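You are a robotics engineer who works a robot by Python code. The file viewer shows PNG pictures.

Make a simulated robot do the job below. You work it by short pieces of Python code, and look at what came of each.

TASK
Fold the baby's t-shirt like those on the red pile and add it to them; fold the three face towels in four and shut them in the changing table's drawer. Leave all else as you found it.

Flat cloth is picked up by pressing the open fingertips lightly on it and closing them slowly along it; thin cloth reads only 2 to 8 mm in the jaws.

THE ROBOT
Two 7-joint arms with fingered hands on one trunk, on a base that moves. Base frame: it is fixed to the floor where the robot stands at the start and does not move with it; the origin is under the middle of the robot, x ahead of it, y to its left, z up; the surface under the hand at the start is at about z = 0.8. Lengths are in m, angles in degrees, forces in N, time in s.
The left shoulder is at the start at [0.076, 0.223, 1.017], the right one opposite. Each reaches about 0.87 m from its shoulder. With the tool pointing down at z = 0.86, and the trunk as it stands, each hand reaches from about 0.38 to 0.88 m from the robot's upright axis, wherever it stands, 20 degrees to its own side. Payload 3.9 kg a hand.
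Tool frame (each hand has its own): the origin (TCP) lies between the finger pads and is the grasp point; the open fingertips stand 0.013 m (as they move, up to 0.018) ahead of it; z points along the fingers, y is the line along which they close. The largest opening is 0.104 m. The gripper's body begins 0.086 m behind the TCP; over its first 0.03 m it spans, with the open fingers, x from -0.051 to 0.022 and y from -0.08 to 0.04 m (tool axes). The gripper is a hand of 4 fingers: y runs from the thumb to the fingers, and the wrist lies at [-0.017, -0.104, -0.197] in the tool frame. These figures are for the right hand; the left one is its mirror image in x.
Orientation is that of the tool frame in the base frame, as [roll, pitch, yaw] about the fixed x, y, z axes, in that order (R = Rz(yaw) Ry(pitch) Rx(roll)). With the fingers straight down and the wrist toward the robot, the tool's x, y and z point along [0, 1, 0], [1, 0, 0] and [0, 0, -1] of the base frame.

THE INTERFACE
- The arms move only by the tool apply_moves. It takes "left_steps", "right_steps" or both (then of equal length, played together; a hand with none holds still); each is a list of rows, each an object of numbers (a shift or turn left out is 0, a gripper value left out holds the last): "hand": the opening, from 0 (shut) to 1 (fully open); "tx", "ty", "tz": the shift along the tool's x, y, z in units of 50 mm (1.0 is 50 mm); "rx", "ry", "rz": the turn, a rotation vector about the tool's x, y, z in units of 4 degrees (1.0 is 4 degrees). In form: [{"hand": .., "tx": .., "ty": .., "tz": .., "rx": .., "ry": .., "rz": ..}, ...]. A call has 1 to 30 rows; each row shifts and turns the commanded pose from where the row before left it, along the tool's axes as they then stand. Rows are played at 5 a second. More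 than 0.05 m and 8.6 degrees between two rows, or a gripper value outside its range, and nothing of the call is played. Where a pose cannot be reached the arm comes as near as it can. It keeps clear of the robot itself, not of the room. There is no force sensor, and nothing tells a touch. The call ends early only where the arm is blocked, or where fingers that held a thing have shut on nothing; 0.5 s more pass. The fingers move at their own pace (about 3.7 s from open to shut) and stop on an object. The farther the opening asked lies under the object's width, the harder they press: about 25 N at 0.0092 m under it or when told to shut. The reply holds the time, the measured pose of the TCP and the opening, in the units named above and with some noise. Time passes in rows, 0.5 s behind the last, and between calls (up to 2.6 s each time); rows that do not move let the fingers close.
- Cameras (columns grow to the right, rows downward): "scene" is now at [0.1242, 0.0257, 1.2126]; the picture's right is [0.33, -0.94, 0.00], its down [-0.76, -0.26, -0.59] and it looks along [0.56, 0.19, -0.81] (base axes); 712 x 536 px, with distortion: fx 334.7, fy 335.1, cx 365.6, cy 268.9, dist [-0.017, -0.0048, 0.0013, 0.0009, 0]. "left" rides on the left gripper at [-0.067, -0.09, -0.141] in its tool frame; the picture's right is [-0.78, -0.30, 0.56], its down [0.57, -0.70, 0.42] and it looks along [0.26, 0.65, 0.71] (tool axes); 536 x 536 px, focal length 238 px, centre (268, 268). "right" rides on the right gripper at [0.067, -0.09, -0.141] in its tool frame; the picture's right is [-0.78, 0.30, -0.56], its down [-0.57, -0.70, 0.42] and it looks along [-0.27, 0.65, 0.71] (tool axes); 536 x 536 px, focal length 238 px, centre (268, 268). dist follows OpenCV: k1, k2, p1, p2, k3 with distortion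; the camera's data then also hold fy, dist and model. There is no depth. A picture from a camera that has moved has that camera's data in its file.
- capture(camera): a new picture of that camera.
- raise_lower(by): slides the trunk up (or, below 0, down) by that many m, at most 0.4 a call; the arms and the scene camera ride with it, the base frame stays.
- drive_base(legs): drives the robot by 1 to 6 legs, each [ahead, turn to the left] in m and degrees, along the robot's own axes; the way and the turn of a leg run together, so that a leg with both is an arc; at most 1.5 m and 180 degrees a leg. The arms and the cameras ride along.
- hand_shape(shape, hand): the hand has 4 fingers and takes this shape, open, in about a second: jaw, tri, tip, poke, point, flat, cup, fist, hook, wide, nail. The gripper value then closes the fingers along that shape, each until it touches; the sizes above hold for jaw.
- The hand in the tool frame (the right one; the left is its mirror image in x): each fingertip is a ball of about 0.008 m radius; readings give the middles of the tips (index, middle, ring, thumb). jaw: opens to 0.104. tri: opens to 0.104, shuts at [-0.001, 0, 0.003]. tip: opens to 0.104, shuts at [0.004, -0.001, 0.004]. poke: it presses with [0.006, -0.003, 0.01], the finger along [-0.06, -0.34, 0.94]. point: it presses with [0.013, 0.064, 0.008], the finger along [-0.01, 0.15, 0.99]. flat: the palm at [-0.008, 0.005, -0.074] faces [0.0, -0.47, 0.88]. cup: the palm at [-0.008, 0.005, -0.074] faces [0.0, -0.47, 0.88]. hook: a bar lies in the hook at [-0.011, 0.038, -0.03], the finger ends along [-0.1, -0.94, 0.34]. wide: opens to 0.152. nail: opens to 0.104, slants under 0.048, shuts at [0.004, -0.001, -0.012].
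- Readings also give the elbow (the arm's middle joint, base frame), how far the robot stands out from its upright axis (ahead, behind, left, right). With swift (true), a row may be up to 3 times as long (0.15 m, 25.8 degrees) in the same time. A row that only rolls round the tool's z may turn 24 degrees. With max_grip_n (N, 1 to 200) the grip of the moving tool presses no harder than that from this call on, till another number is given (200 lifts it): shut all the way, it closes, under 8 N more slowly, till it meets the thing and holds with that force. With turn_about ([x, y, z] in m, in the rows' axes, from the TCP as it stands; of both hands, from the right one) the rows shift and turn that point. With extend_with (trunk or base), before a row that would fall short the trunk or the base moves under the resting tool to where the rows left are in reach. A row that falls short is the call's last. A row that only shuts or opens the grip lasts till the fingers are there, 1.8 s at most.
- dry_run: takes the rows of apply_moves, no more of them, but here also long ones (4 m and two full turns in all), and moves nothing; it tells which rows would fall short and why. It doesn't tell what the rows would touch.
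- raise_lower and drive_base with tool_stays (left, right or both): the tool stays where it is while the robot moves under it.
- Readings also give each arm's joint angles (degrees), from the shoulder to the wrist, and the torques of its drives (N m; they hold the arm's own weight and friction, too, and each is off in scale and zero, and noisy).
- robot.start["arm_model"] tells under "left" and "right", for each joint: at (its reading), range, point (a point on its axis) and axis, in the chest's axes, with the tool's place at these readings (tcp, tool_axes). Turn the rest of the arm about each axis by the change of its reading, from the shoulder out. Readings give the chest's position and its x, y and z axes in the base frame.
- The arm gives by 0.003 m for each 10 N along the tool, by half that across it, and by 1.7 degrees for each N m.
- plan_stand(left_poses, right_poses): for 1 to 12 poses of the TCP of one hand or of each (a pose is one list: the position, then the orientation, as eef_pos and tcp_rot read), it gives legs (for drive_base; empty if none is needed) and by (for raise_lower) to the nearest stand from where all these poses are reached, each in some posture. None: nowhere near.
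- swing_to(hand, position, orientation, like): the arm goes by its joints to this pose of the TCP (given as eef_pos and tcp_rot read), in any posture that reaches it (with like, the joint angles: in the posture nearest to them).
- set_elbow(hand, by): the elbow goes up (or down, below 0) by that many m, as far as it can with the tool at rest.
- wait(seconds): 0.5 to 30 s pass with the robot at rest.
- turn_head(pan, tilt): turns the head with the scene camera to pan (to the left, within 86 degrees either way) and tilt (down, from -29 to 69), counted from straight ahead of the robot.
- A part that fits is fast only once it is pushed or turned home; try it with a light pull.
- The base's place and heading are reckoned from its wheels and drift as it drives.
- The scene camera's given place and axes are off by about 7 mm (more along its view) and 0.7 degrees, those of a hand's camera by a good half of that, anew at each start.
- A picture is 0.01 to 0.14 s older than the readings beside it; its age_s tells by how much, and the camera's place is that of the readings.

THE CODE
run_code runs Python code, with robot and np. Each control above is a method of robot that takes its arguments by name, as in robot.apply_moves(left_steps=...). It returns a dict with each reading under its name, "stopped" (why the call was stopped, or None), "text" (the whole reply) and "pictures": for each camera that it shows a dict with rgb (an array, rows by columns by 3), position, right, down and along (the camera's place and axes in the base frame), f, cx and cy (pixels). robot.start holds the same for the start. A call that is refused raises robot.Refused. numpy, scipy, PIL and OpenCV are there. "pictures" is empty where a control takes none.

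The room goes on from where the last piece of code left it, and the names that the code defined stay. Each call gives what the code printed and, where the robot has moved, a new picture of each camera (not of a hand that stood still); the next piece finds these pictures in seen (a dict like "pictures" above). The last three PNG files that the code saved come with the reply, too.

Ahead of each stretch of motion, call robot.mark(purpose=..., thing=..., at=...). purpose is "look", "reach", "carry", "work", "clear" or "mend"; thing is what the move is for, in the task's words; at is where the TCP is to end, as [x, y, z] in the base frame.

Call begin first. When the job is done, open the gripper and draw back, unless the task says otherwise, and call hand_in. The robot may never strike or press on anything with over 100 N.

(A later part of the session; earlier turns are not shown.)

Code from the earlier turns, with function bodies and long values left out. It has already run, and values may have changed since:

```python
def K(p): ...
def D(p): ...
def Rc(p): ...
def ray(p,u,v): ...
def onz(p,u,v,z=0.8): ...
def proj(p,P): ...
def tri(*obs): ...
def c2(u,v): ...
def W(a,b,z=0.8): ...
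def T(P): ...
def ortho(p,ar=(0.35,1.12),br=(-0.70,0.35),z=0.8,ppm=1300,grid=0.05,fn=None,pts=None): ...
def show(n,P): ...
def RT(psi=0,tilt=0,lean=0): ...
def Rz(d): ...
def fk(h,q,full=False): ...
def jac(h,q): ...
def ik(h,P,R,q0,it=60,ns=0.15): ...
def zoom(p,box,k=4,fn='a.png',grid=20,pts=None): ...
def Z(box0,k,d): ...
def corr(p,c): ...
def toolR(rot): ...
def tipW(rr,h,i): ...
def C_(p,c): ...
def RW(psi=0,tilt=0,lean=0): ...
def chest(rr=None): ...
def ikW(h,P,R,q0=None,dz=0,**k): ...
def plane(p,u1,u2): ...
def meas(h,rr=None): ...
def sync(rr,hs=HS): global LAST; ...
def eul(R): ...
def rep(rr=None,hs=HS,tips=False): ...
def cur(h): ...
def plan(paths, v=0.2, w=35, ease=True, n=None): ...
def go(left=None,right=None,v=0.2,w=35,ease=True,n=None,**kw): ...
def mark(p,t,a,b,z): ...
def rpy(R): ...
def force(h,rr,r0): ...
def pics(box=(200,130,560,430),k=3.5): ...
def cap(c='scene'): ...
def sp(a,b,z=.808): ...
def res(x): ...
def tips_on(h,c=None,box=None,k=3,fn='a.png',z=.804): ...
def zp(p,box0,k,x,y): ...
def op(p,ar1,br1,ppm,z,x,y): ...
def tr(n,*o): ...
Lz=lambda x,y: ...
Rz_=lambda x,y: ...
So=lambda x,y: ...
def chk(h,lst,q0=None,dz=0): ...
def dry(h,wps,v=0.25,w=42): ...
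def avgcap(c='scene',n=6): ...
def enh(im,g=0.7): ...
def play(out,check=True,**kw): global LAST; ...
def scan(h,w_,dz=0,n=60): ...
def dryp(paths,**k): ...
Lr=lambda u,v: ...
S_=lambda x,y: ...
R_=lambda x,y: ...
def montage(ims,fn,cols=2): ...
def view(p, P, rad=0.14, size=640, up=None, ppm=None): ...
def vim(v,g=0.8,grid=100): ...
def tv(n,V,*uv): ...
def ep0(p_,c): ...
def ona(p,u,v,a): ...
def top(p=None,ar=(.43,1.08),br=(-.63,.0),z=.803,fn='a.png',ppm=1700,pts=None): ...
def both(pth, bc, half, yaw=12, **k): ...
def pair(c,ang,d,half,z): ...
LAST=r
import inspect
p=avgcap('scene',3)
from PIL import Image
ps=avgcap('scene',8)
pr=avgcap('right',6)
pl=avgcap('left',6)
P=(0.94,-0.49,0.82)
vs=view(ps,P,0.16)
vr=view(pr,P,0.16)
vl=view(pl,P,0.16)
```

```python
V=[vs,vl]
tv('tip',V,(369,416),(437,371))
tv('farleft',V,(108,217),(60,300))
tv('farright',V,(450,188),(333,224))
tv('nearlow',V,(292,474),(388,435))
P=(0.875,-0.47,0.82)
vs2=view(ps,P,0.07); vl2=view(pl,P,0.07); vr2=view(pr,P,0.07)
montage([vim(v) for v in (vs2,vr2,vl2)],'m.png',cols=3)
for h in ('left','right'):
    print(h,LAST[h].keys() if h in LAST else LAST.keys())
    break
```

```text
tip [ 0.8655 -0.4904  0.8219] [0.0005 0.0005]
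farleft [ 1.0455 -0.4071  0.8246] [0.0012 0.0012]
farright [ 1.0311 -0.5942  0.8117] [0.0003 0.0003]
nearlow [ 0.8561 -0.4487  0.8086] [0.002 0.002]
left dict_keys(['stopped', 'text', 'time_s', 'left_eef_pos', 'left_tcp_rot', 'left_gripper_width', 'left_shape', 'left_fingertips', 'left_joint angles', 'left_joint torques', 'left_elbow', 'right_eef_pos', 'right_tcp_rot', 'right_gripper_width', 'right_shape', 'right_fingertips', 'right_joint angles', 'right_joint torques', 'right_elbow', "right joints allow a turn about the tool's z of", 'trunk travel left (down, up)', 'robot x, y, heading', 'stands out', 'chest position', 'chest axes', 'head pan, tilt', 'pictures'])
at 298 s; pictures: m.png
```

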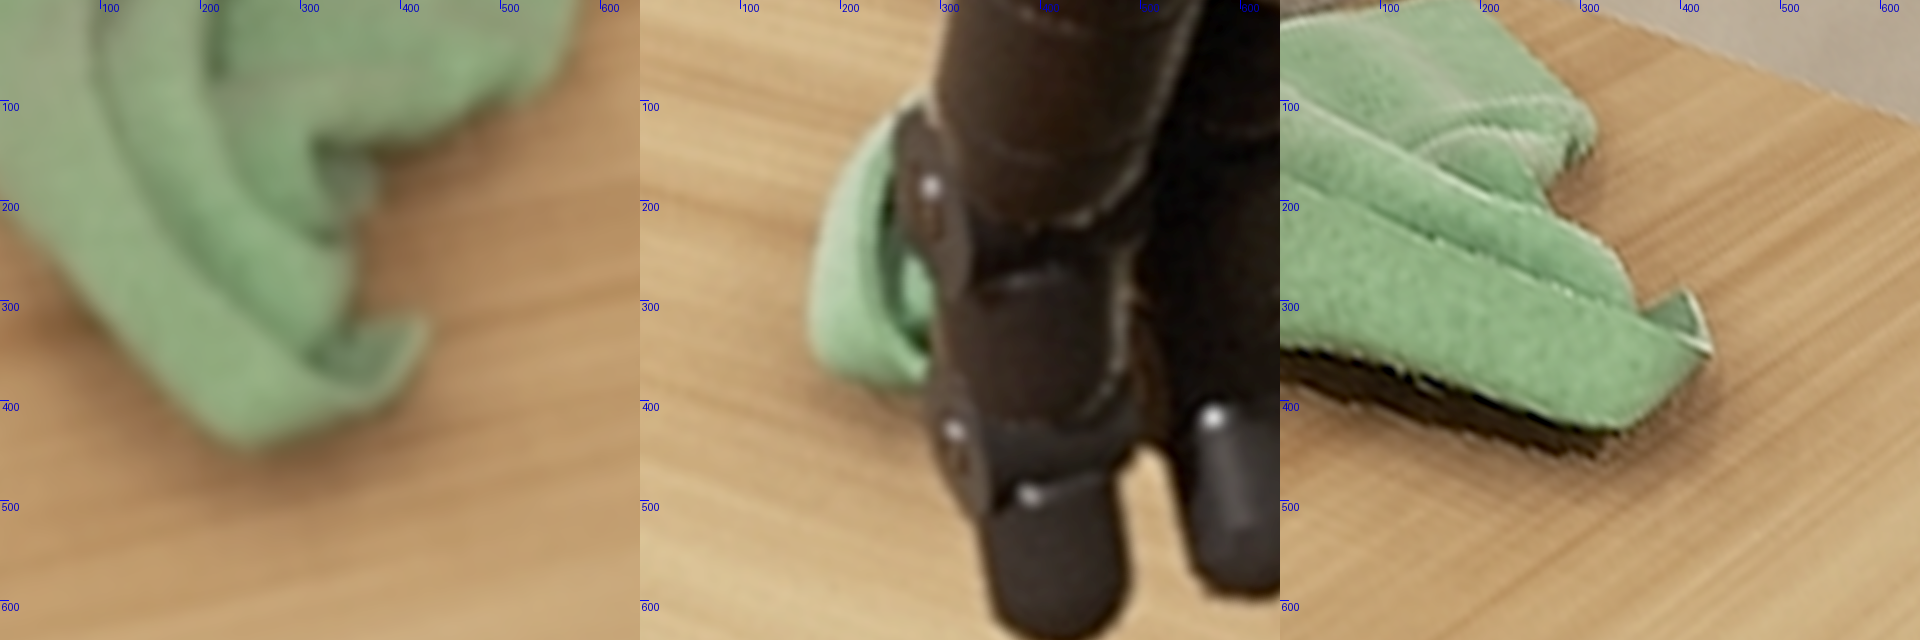

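```python
print(LAST['chest position'],T(LAST['chest position']))
for w_ in [(0.855,-0.46,0.813,-35,3,0),(0.855,-0.46,0.813,-35,10,0),(0.855,-0.46,0.813,-35,18,0)]:
    dryp({'left':[(0.80,-0.40,0.90,-35,w_[4],0),w_]})
for dz in (0,-0.05):
    chk('left',[(0.855,-0.46,0.813,-35,3,0),(0.855,-0.46,0.813,-35,10,0)],dz=dz)
dryp({'right':[(0.80,-0.50,0.90,20,3,0),(0.85,-0.472,0.813,20,3,0)]})
chk('right',[(0.80,-0.50,0.90,20,3,0),(0.85,-0.472,0.813,20,3,0)])
```

```text
[0.2121, -0.2166, 1.2551] [ 0.13596954 -0.27095065  1.2551    ]
12 left hand would fall short: row 11, 12 (row 11: the arm is stretched; short by 0.032 m and 0.0 degrees; the last pose is in reach with the trunk moved by -0.2 m; with extend_with the robot looks for a place from which the rows are
12 left hand would fall short: row 11, 12 (row 11: the arm is stretched; short by 0.017 m and 0.0 degrees; the last pose is in reach with the trunk moved by -0.1 m; with extend_with the robot looks for a place from which the rows are
12 left hand would fall short: row 11, 12 (row 11: the arm is stretched; short by 0.006 m and 0.0 degrees; the last pose is in reach with the trunk moved by -0.05 m; with extend_with the robot looks for a place from which the rows ar
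l (0.855, -0.46, 0.813, -35, 3, 0) [  71.  -18. -110.    8.   97.  -22.   18.] 0.063 5 elb [ 0.43 -0.21  1.14] wr [ 0.73 -0.35  1.  ]
l (0.855, -0.46, 0.813, -35, 10, 0) [  75.  -14. -139.   20.   87.   -6.   57.] 0.036 8 elb [ 0.45 -0.19  1.14] wr [ 0.73 -0.35  0.99]
l (0.855, -0.46, 0.813, -35, 3, 0) [  77.  -16. -102.   11.   96.  -27.   15.] 0.039 7 elb [ 0.44 -0.21  1.11] wr [ 0.74 -0.36  1.  ]
l (0.855, -0.46, 0.813, -35, 10, 0) [  78.  -11. -113.   21.   86.  -16.   35.] 0.013 12 elb [ 0.46 -0.19  1.11] wr [ 0.74 -0.36  0.99]
8 every row is in reach
r (0.8, -0.5, 0.9, 20, 3, 0) [ 41.  57. -55.  93.  49. -42.  30.] 0.0 51 elb [ 0.38 -0.7   1.15] wr [ 0.7  -0.55  1.09]
r (0.85, -0.472, 0.813, 20, 3, 0) [ 45.  38. -59.  65.  49. -34.  21.] 0.0 61 elb [ 0.43 -0.63  1.11] wr [ 0.75 -0.53  1.  ]
at 298 s; pictures: scene
```

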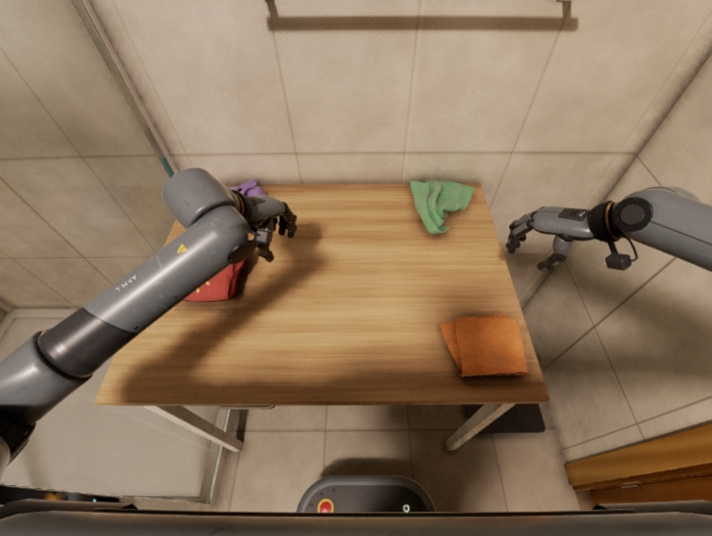

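```python
mark('reach','green face towel',0.835,-0.47,0.868)
go(right=[(0.835,-0.47,0.868,10,3,0,0.42)])
rep(hs=('right',))
pr=avgcap('right',6)
P=(0.875,-0.47,0.82)
vr2=view(pr,P,0.07); vr=view(pr,(0.94,-0.49,0.82),0.16)
montage([vim(v) for v in (vr2,vr)],'m.png',cols=2)
```

```text
r t299.5 [ 0.8349 -0.4689  0.8674] [9.8 2.9 0.2] err [-0.1  1.1 -0.6] w 0.0444 q [ 42  44 -55  80  35 -46  41] tau [21.36, 4.6, 12.72, 3.78, -1.47, 0.36, 0.18] elb [ 0.41 -0.65  1.11]
at 299 s; pictures: scene, right, m.png
```

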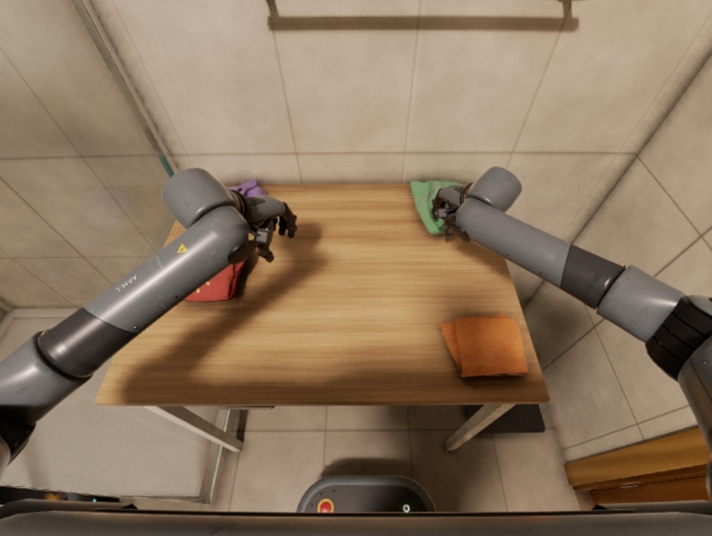

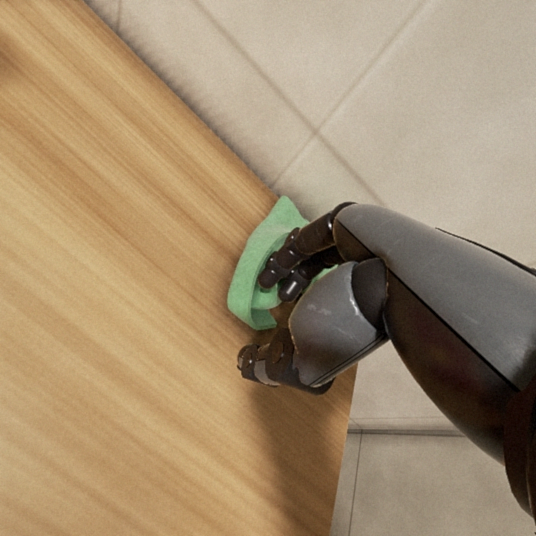

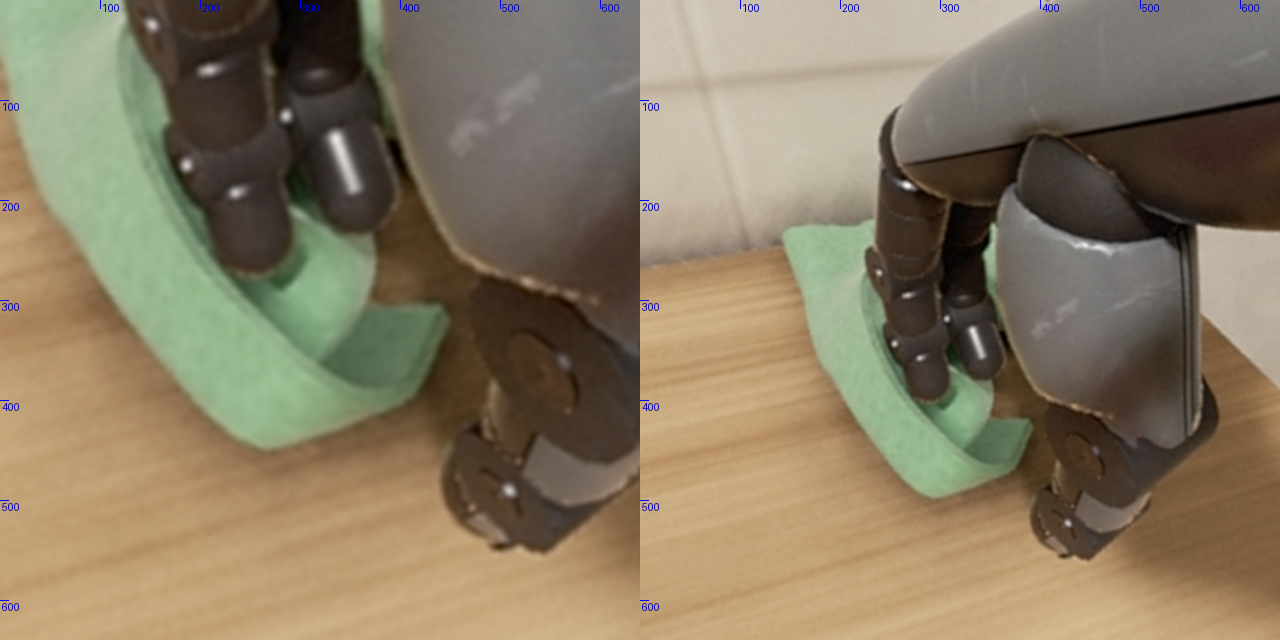

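```python
V=[vs2,vr2,vl2]
tv('corner',V,(430,320),(444,309),(407,292))
tv('rimfront',V,(385,400),(412,397),(430,352))
tv('lowfront',V,(245,447),(268,448),(335,430))
for nm,uv,z in [('ridge end',(325,358),0.806),('ridge end r',(372,290),0.808),('bowl edge',(368,307),0.803)]:
    print(nm,T(onz(vr2,*uv,z=z)).round(4))
print([T(tipW(LAST,'right',i)).round(4) for i in range(4)])
top(pr,ar=(0.82,0.96),br=(-0.54,-0.40),z=0.812,fn='t1.png',ppm=4000)
top(ps,ar=(0.82,0.96),br=(-0.54,-0.40),z=0.812,fn='t2.png',ppm=4000)
```

```text
corner [ 0.871  -0.4959  0.8171] [0.0019 0.0021 0.0002]
rimfront [ 0.8514 -0.4796  0.8165] [0.0026 0.0027 0.0004]
lowfront [ 0.8525 -0.4484  0.8111] [0.0028 0.0025 0.0007]
ridge end [ 0.875  -0.4712  0.806 ]
ridge end r [ 0.8893 -0.488   0.808 ]
bowl edge [ 0.8886 -0.4869  0.803 ]
[array([ 0.8637, -0.4544,  0.8652]), array([ 0.8662, -0.474 ,  0.8651]), array([ 0.8692, -0.4951,  0.8682]), array([ 0.8053, -0.4738,  0.8629])]
at 299 s; pictures: t1.png, t2.png
```

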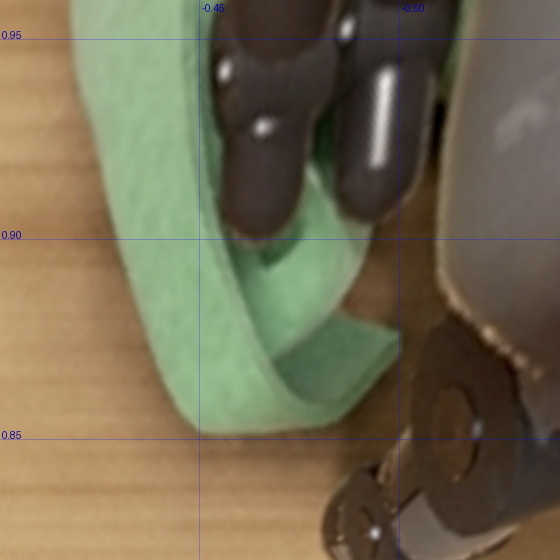

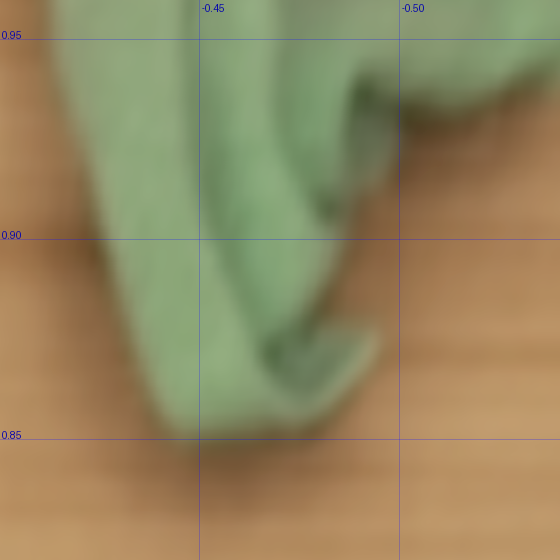

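```python
mark('reach','green face towel',0.860,-0.487,0.813)
go(right=[(0.858,-0.487,0.842,46,3,0,0.23),(0.860,-0.487,0.813,48,3,0,0.23)],v=0.08)
rep(hs=('right',))
p1=avgcap('right',3)
go(right=[(None,None,None,None,None,None,0.0)],n=6,ease=False,max_grip_n=15)
rep(hs=('right',))
p2=avgcap('right',3); p3=avgcap('left',3)
P=(0.865,-0.48,0.82)
montage([vim(view(p,P,0.07)) for p in (p1,p2,p3)],'m.png',cols=3)
```

```text
r t301.9 [ 0.8607 -0.4851  0.8183] [48.4  3.7 -0.2] err [0.7 1.9 5.3] w 0.0237 q [ 56  30 -50  37  95 -46 -53] tau [16.51, 4.07, 3.38, 1.72, -0.93, -0.05, 0.09] elb [ 0.47 -0.57  1.14]
r t303.8 [ 0.8618 -0.484   0.8168] [48.5  3.5 -0.2] err [1.8 3.  3.8] w 0.0099 q [ 56  29 -50  37  95 -46 -53] tau [17.93, 4.53, 3.54, 0.93, -1.01, -0.48, 0.11] elb [ 0.47 -0.57  1.14]
at 304 s; pictures: scene, right, m.png
```

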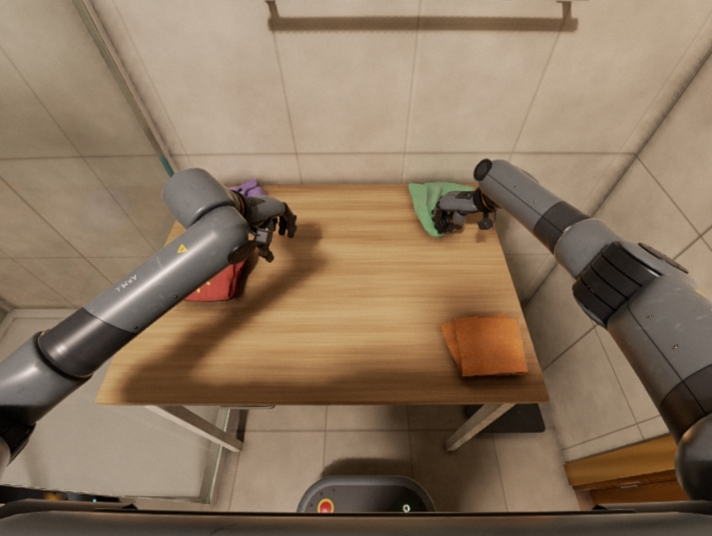

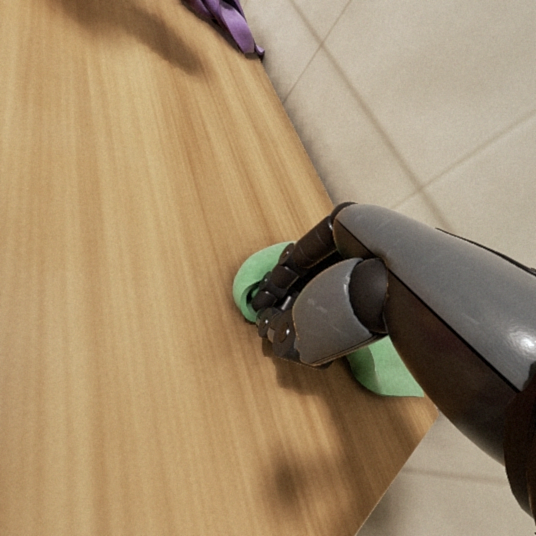

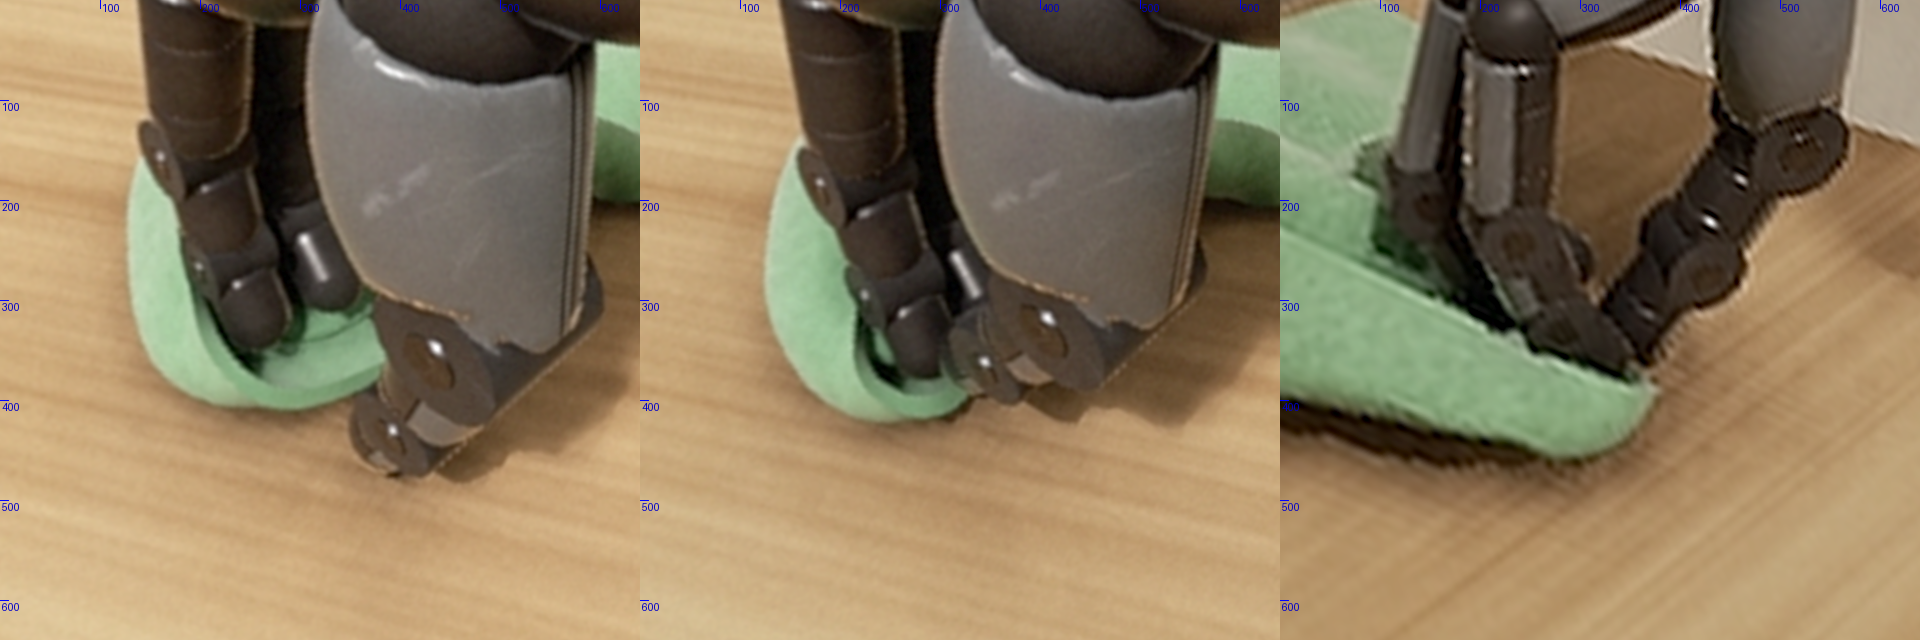

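```python
mark('carry','green face towel',0.82,-0.33,1.02)
go(right=[(0.852,-0.478,0.86,44,3,0),(0.835,-0.42,0.95,36,3,0),(0.82,-0.33,1.02,30,3,0)],v=0.14)
rep(hs=('right',))
ps=avgcap('scene',4);pl=avgcap('left',3);pr=avgcap('right',3)
P=(0.86,-0.37,0.90)
montage([vim(view(p,P,0.2)) for p in (ps,pl,pr)],'m.png',cols=3)
```

```text
!! stopped in row 6 (right hand): the held thing left the tool; the commanded pose is now the measured one []
STOPPED stopped in row 6 (right hand): the held thing left the tool; the commanded pose is now the measured one
r t305.2 [ 0.8393 -0.4373  0.9277] [38.3  3.1 -0.3] err [  19.3 -107.3  -92.3] w 0.0 q [ 55  50 -60  80  72 -42   0] tau [23.12, 5.63, 13.71, 2.25, -0.93, 0.56, 0.12] elb [ 0.44 -0.66  1.17]
Traceback (most recent call last):
  File "code98", line 2, in <module>
    go(right=[(0.852,-0.478,0.86,44,3,0),(0.835,-0.42,0.95,36,3,0),(0.82,-0.33,1.02,30,3,0)],v=0.14)
    ~~^^^^^^^^^^^^^^^^^^^^^^^^^^^^^^^^^^^^^^^^^^^^^^^^^^^^^^^^^^^^^^^^^^^^^^^^^^^^^^^^^^^^^^^^^^^^^^
  File "code11", line 63, in go
    return play(plan({h:p for h,p in(('left',left),('right',right)) if p},v,w,ease,n),**kw)
  File "code40", line 15, in play
    print('!!',rr['stopped'],[l for l in rr['text'].split('\n') if 'short' in l or 'reach' in l]);rep(rr,list(out));sync(rr,list(out));raise RuntimeError('stopped')
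                                                                                                                                       ^^^^^^^^^^^^^^^^^^^^^^^^^^^^^
RuntimeError: stopped
at 305 s; pictures: scene, right
```

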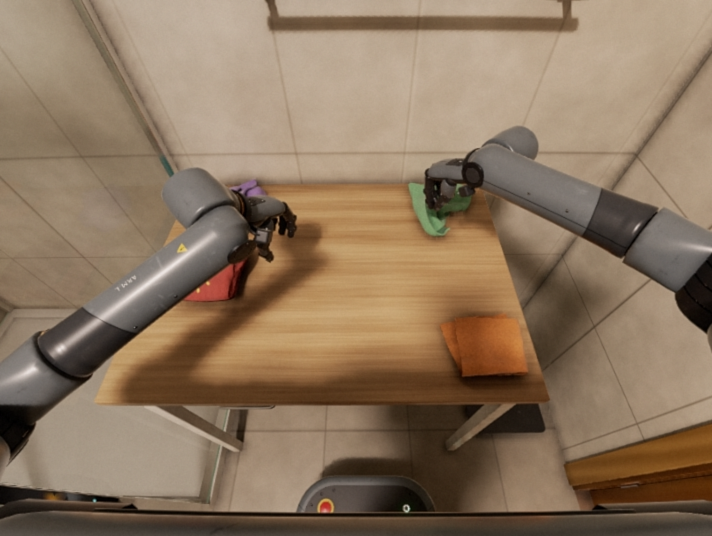

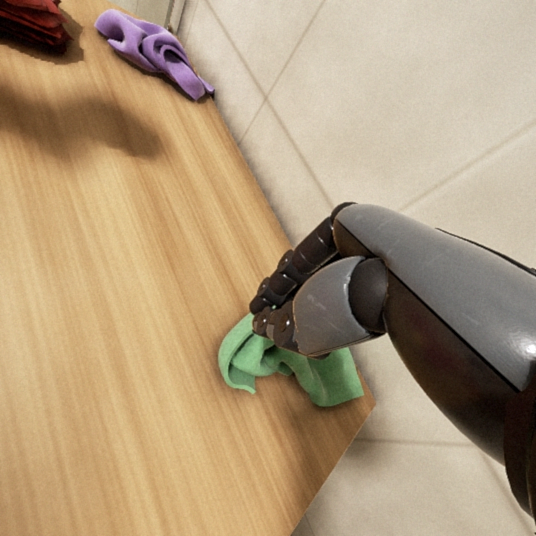

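```python
ps=avgcap('scene',6);pl=avgcap('left',6);pr=avgcap('right',6)
P=(0.90,-0.48,0.82)
vs2,vl2,vr2=[view(p,P,0.10) for p in (ps,pl,pr)]
montage([vim(v) for v in (vs2,vl2,vr2)],'m.png',cols=3)
top(pr,ar=(0.82,1.0),br=(-0.60,-0.40),z=0.812,fn='t1.png',ppm=4000)
```

```text
at 305 s; pictures: m.png, t1.png
```

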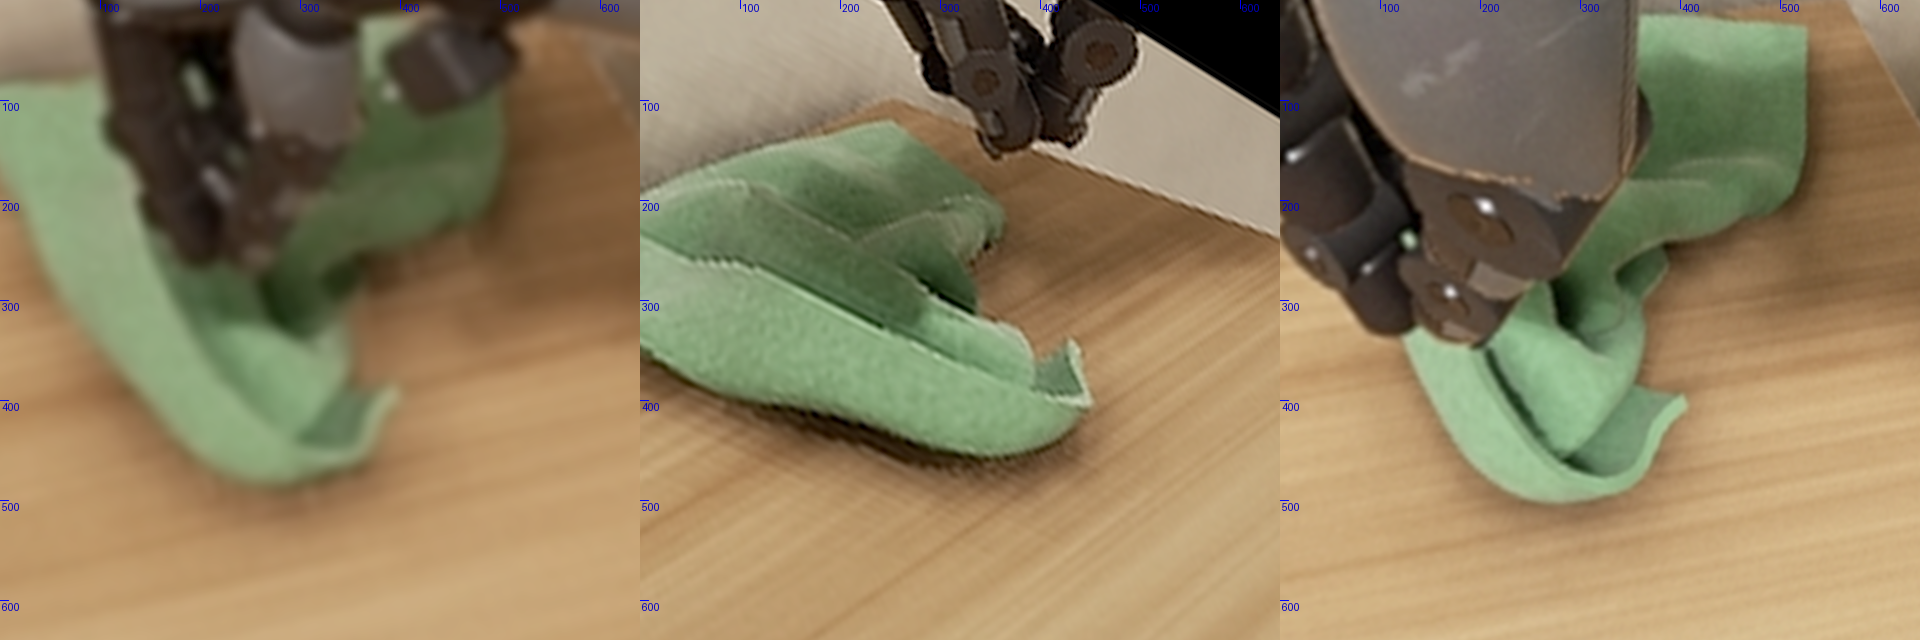

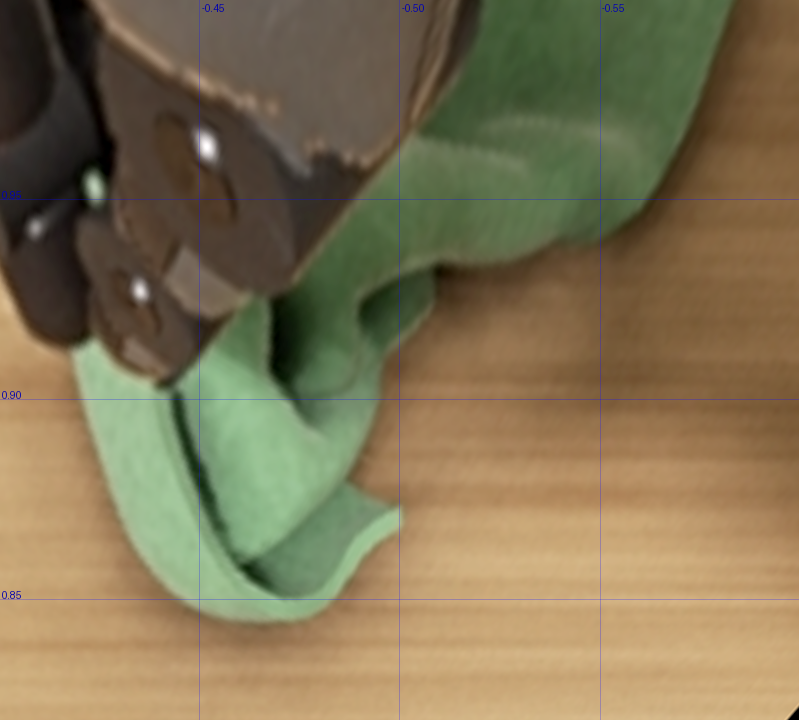

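```python
mark('mend','green face towel',0.862,-0.463,0.815)
go(right=[(0.856,-0.46,0.865,22,9,0,0.48),(0.862,-0.463,0.815,20,10,0,0.50)],v=0.10)
rep(hs=('right',))
p1=avgcap('right',3)
go(right=[(0.864,-0.462,0.8125,20,8,0,0.0)],n=9,ease=False,max_grip_n=18)
rep(hs=('right',))
p2=avgcap('right',3); p3=avgcap('left',3)
P=(0.865,-0.47,0.82)
montage([vim(view(p,P,0.07)) for p in (p1,p2,p3)],'m.png',cols=3)
```

```text
r t307.9 [ 0.8623 -0.4629  0.82  ] [20.2 10.4 -0.2] err [0.3 0.1 5. ] w 0.0507 q [ 43  38 -59  65  41 -26  26] tau [15.23, 4.33, 7.13, 2.08, -0.56, -0.26, 0.16] elb [ 0.42 -0.63  1.1 ]
r t310.1 [ 0.867  -0.4611  0.8201] [20.   9.1 -0.4] err [3.  0.9 7.6] w 0.0159 q [ 45  37 -60  63  43 -27  25] tau [10.9, 2.98, 3.83, 1.1, 0.23, -1.1, 0.25] elb [ 0.43 -0.62  1.1 ]
at 310 s; pictures: scene, right, m.png
```

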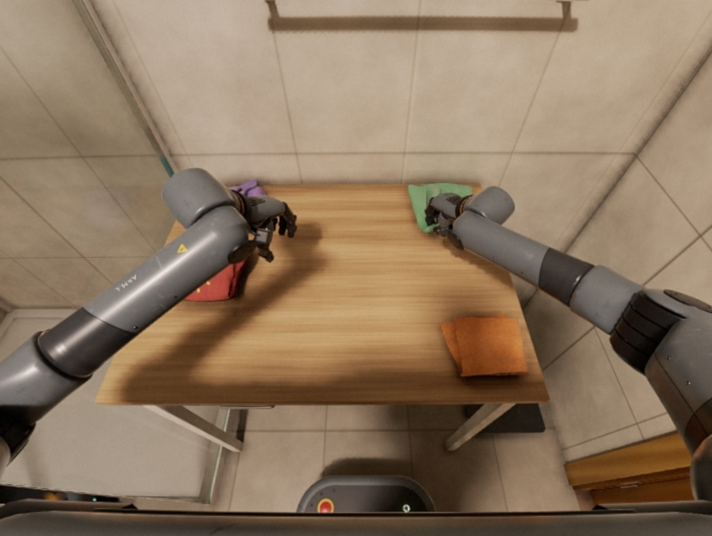

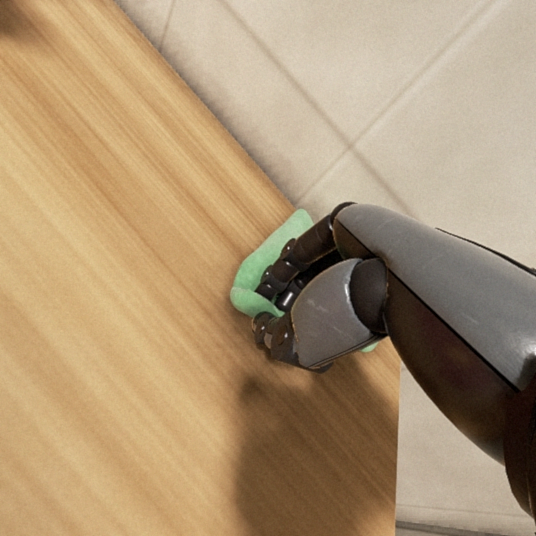

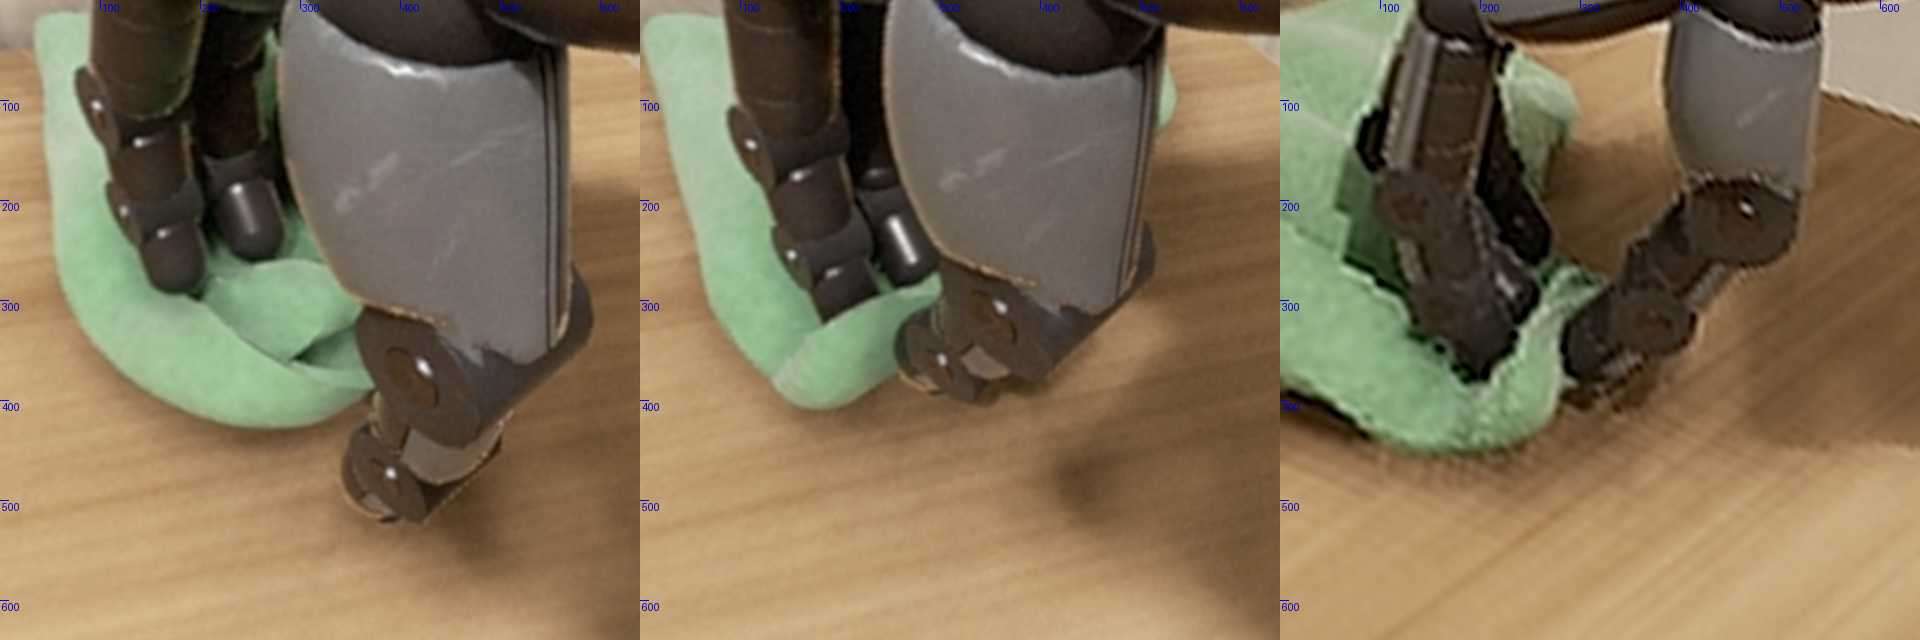

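```python
mark('carry','green face towel',0.80,-0.30,1.06)
go(right=[(0.853,-0.452,0.85,20,8,0),(0.82,-0.38,0.94,20,6,0),(0.80,-0.30,1.06,20,5,0)],v=0.14)
rep(hs=('right',))
ps=avgcap('scene',4);pl=avgcap('left',3);pr=avgcap('right',3)
P=(0.84,-0.34,0.92)
montage([vim(view(p,P,0.2)) for p in (ps,pl,pr)],'m.png',cols=3)
```

```text
r t313.0 [ 0.801  -0.301   1.0599] [19.7  5.3  0.2] err [ 1.  -1.  -0.1] w 0.0078 q [ 59  40 -53  99  42 -69  46] tau [23.95, 3.29, 14.41, 3.33, -1.52, 0.48, 0.1] elb [ 0.47 -0.62  1.17]
at 315 s; pictures: scene, right, m.png
```

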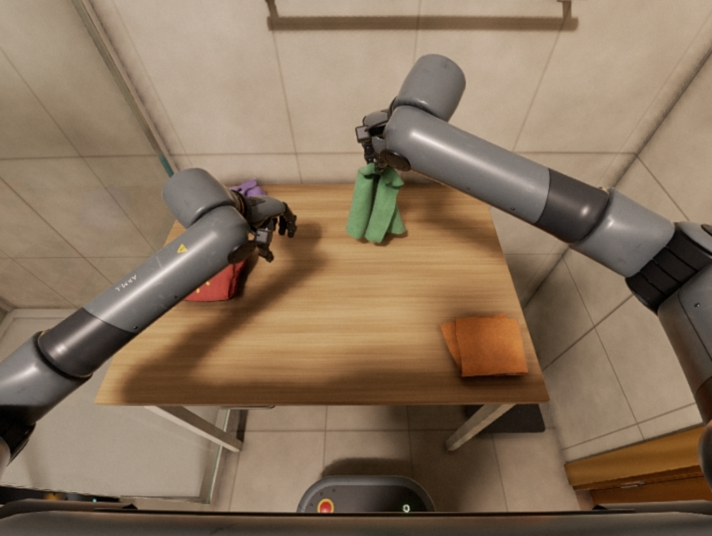

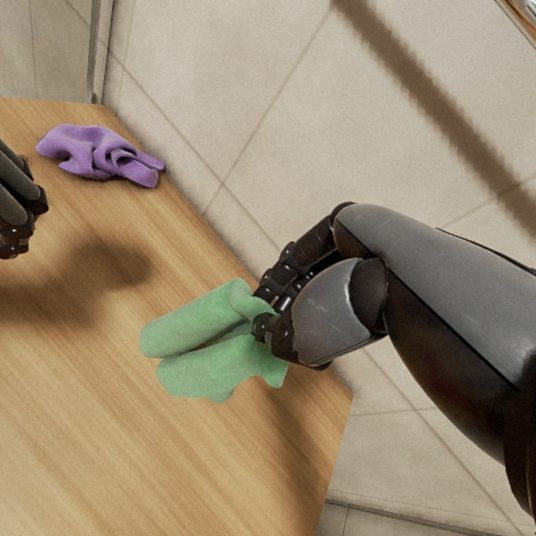

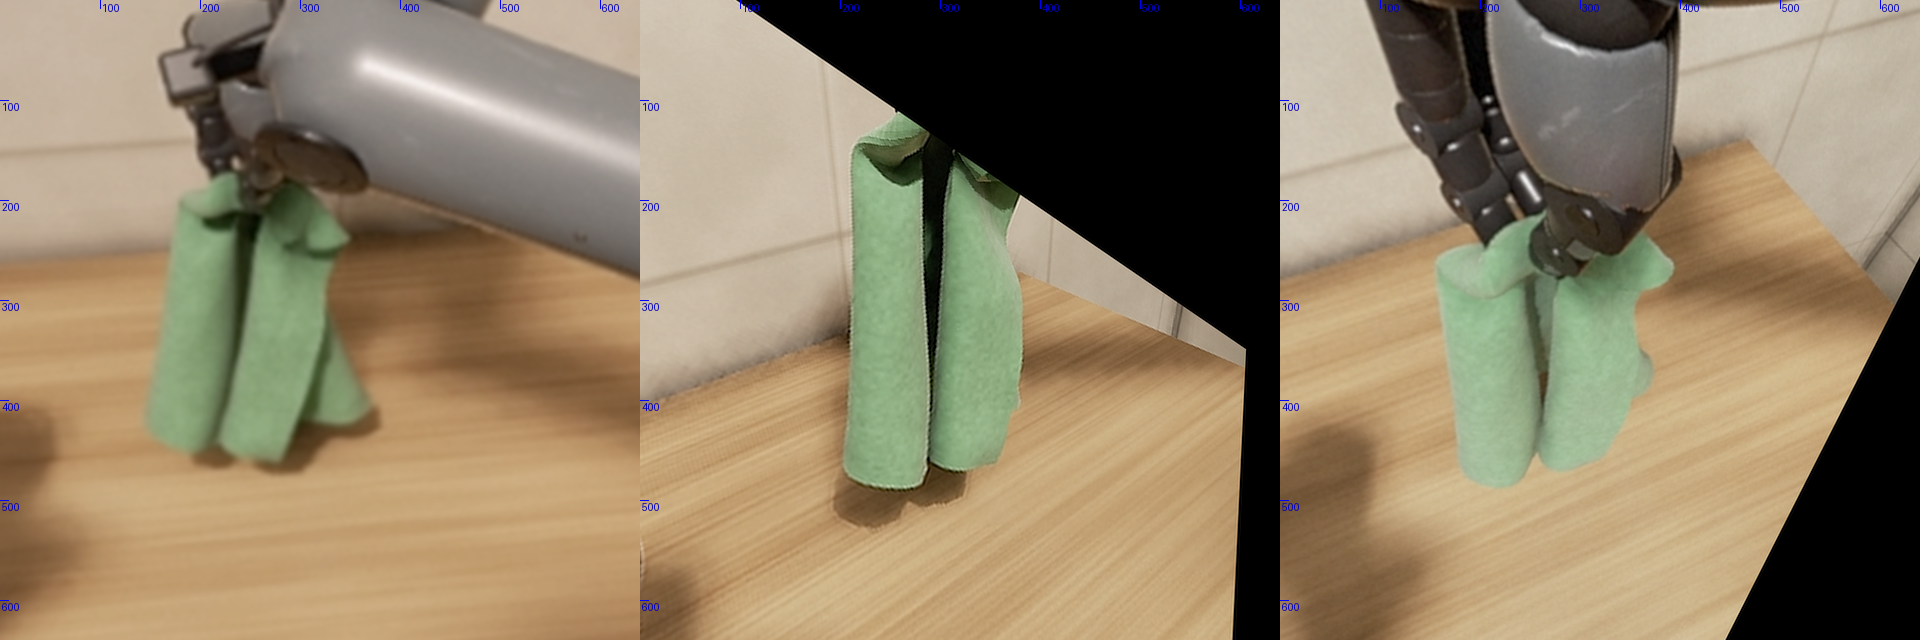

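```python
ps=avgcap('scene',8);pl=avgcap('left',6);pr=avgcap('right',6)
P=(0.81,-0.32,0.94)
vs,vl,vr=[view(p,P,0.14,size=800) for p in (ps,pl,pr)]
montage([vim(v) for v in (vs,vl)],'m.png',cols=2)
vim(vr).save('m2.png')
```

```text
at 315 s; pictures: m.png, m2.png
```

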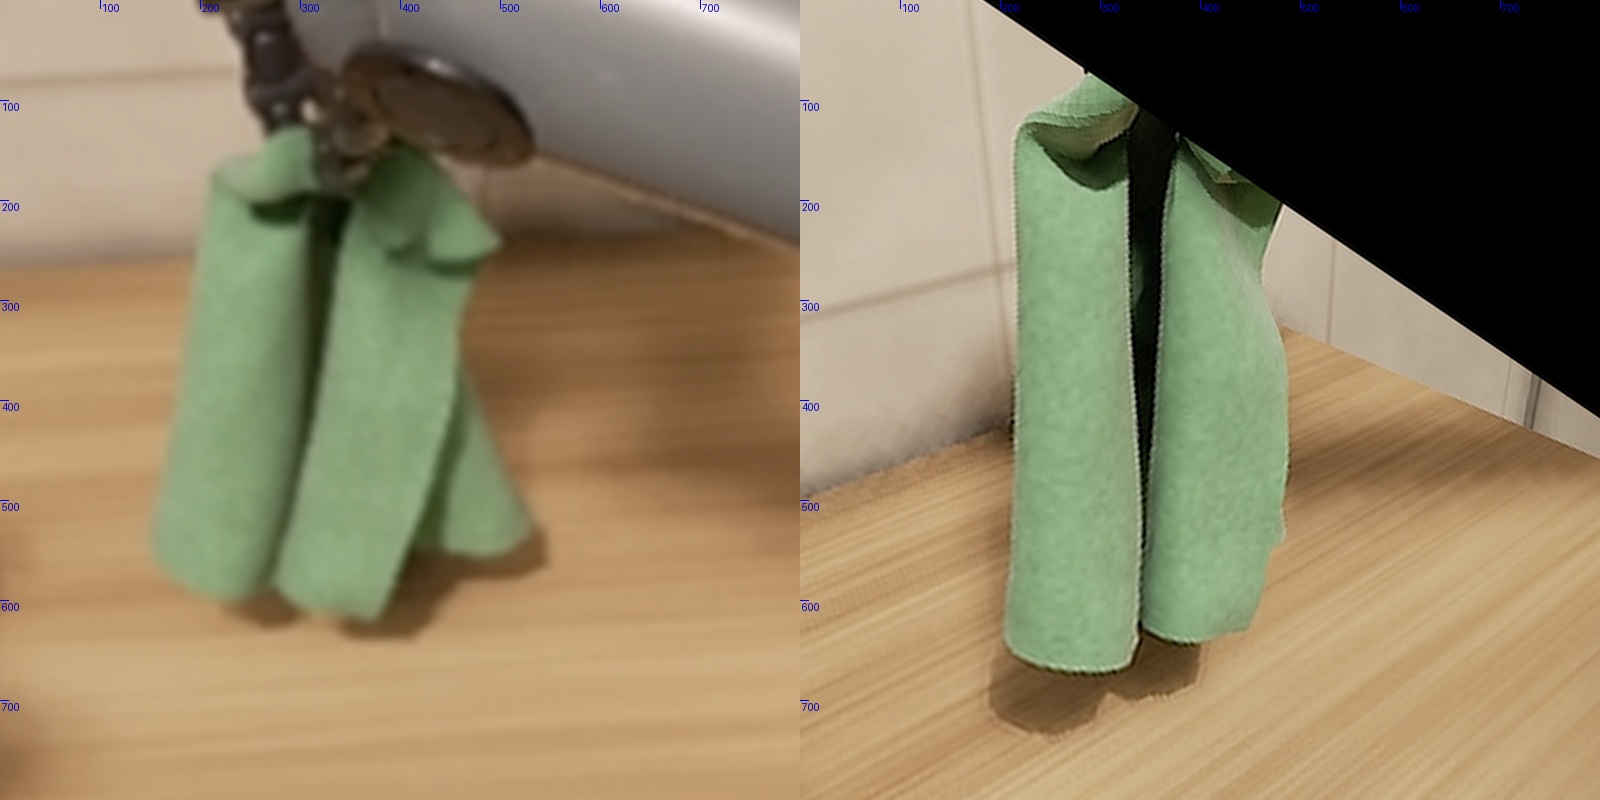

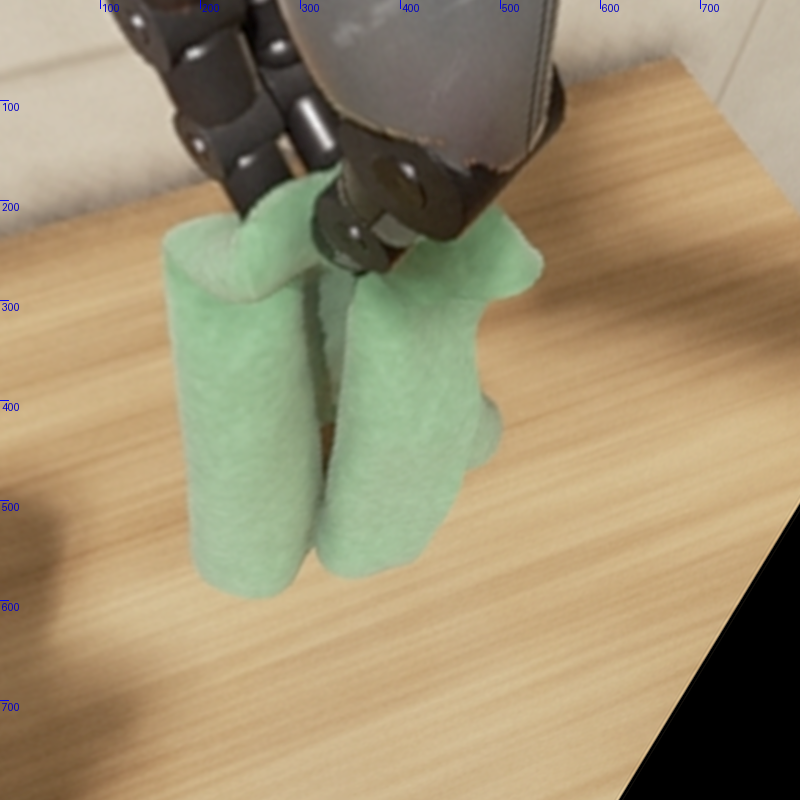

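```python
pth=[(0.70,-0.295,1.062,15,8,0),(0.645,-0.29,1.045,12,8,0),(0.66,-0.285,0.995,10,4,0),(0.735,-0.28,0.905,10,-3,0),(0.82,-0.28,0.842,10,-8,0)]
chk('right',pth)
dryp({'right':pth},v=0.16)
```

```text
r (0.7, -0.295, 1.062, 15, 8, 0) [ 56.  50. -60. 123.  32. -76.  67.] 0.0 21 elb [ 0.44 -0.66  1.18] wr [ 0.58 -0.35  1.24]
r (0.645, -0.29, 1.045, 12, 8, 0) [ 55.  52. -66. 132.  27. -82.  78.] 0.0 12 elb [ 0.43 -0.67  1.18] wr [ 0.52 -0.33  1.23]
r (0.66, -0.285, 0.995, 10, 4, 0) [ 56.  49. -71. 125.  26. -78.  80.] 0.0 19 elb [ 0.44 -0.66  1.17] wr [ 0.55 -0.32  1.18]
r (0.735, -0.28, 0.905, 10, -3, 0) [ 56.  37. -73.  98.  32. -66.  70.] 0.0 46 elb [ 0.46 -0.61  1.14] wr [ 0.65 -0.31  1.11]
r (0.82, -0.28, 0.842, 10, -8, 0) [ 60.  20. -72.  61.  43. -55.  53.] 0.0 43 elb [ 0.48 -0.52  1.13] wr [ 0.75 -0.31  1.05]
15 every row is in reach
at 315 s; pictures: scene
```

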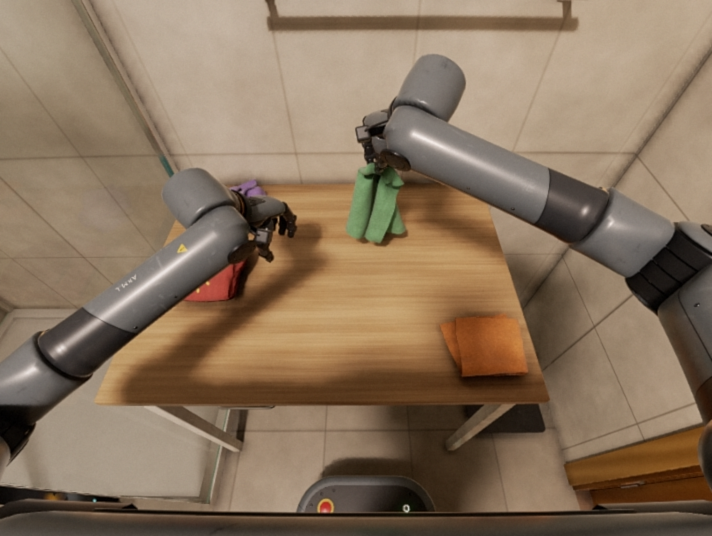

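```python
pth=[(0.70,-0.297,1.066,16,10,0),(0.635,-0.295,1.048,14,12,0),(0.675,-0.29,1.012,12,8,0),(0.745,-0.285,0.96,10,2,0),(0.81,-0.28,0.885,10,-4,0),(0.835,-0.28,0.838,10,-6,0)]
mark('carry','green face towel',0.835,-0.28,0.838)
go(right=pth,v=0.16)
rep(hs=('right',))
ps=avgcap('scene',4);pl=avgcap('left',3);pr=avgcap('right',3)
P=(0.73,-0.29,0.82)
montage([vim(view(p,P,0.17)) for p in (ps,pl,pr)],'m.png',cols=3)
```

```text
r t318.3 [ 0.8358 -0.2813  0.8386] [10.1 -5.9  0.1] err [ 0.8 -1.3  0.6] w 0.0063 q [ 58  16 -66  56  38 -53  48] tau [25.03, 1.33, 9.35, 3.57, -1.48, 0.34, 0.17] elb [ 0.47 -0.51  1.12]
at 318 s; pictures: scene, right, m.png
```

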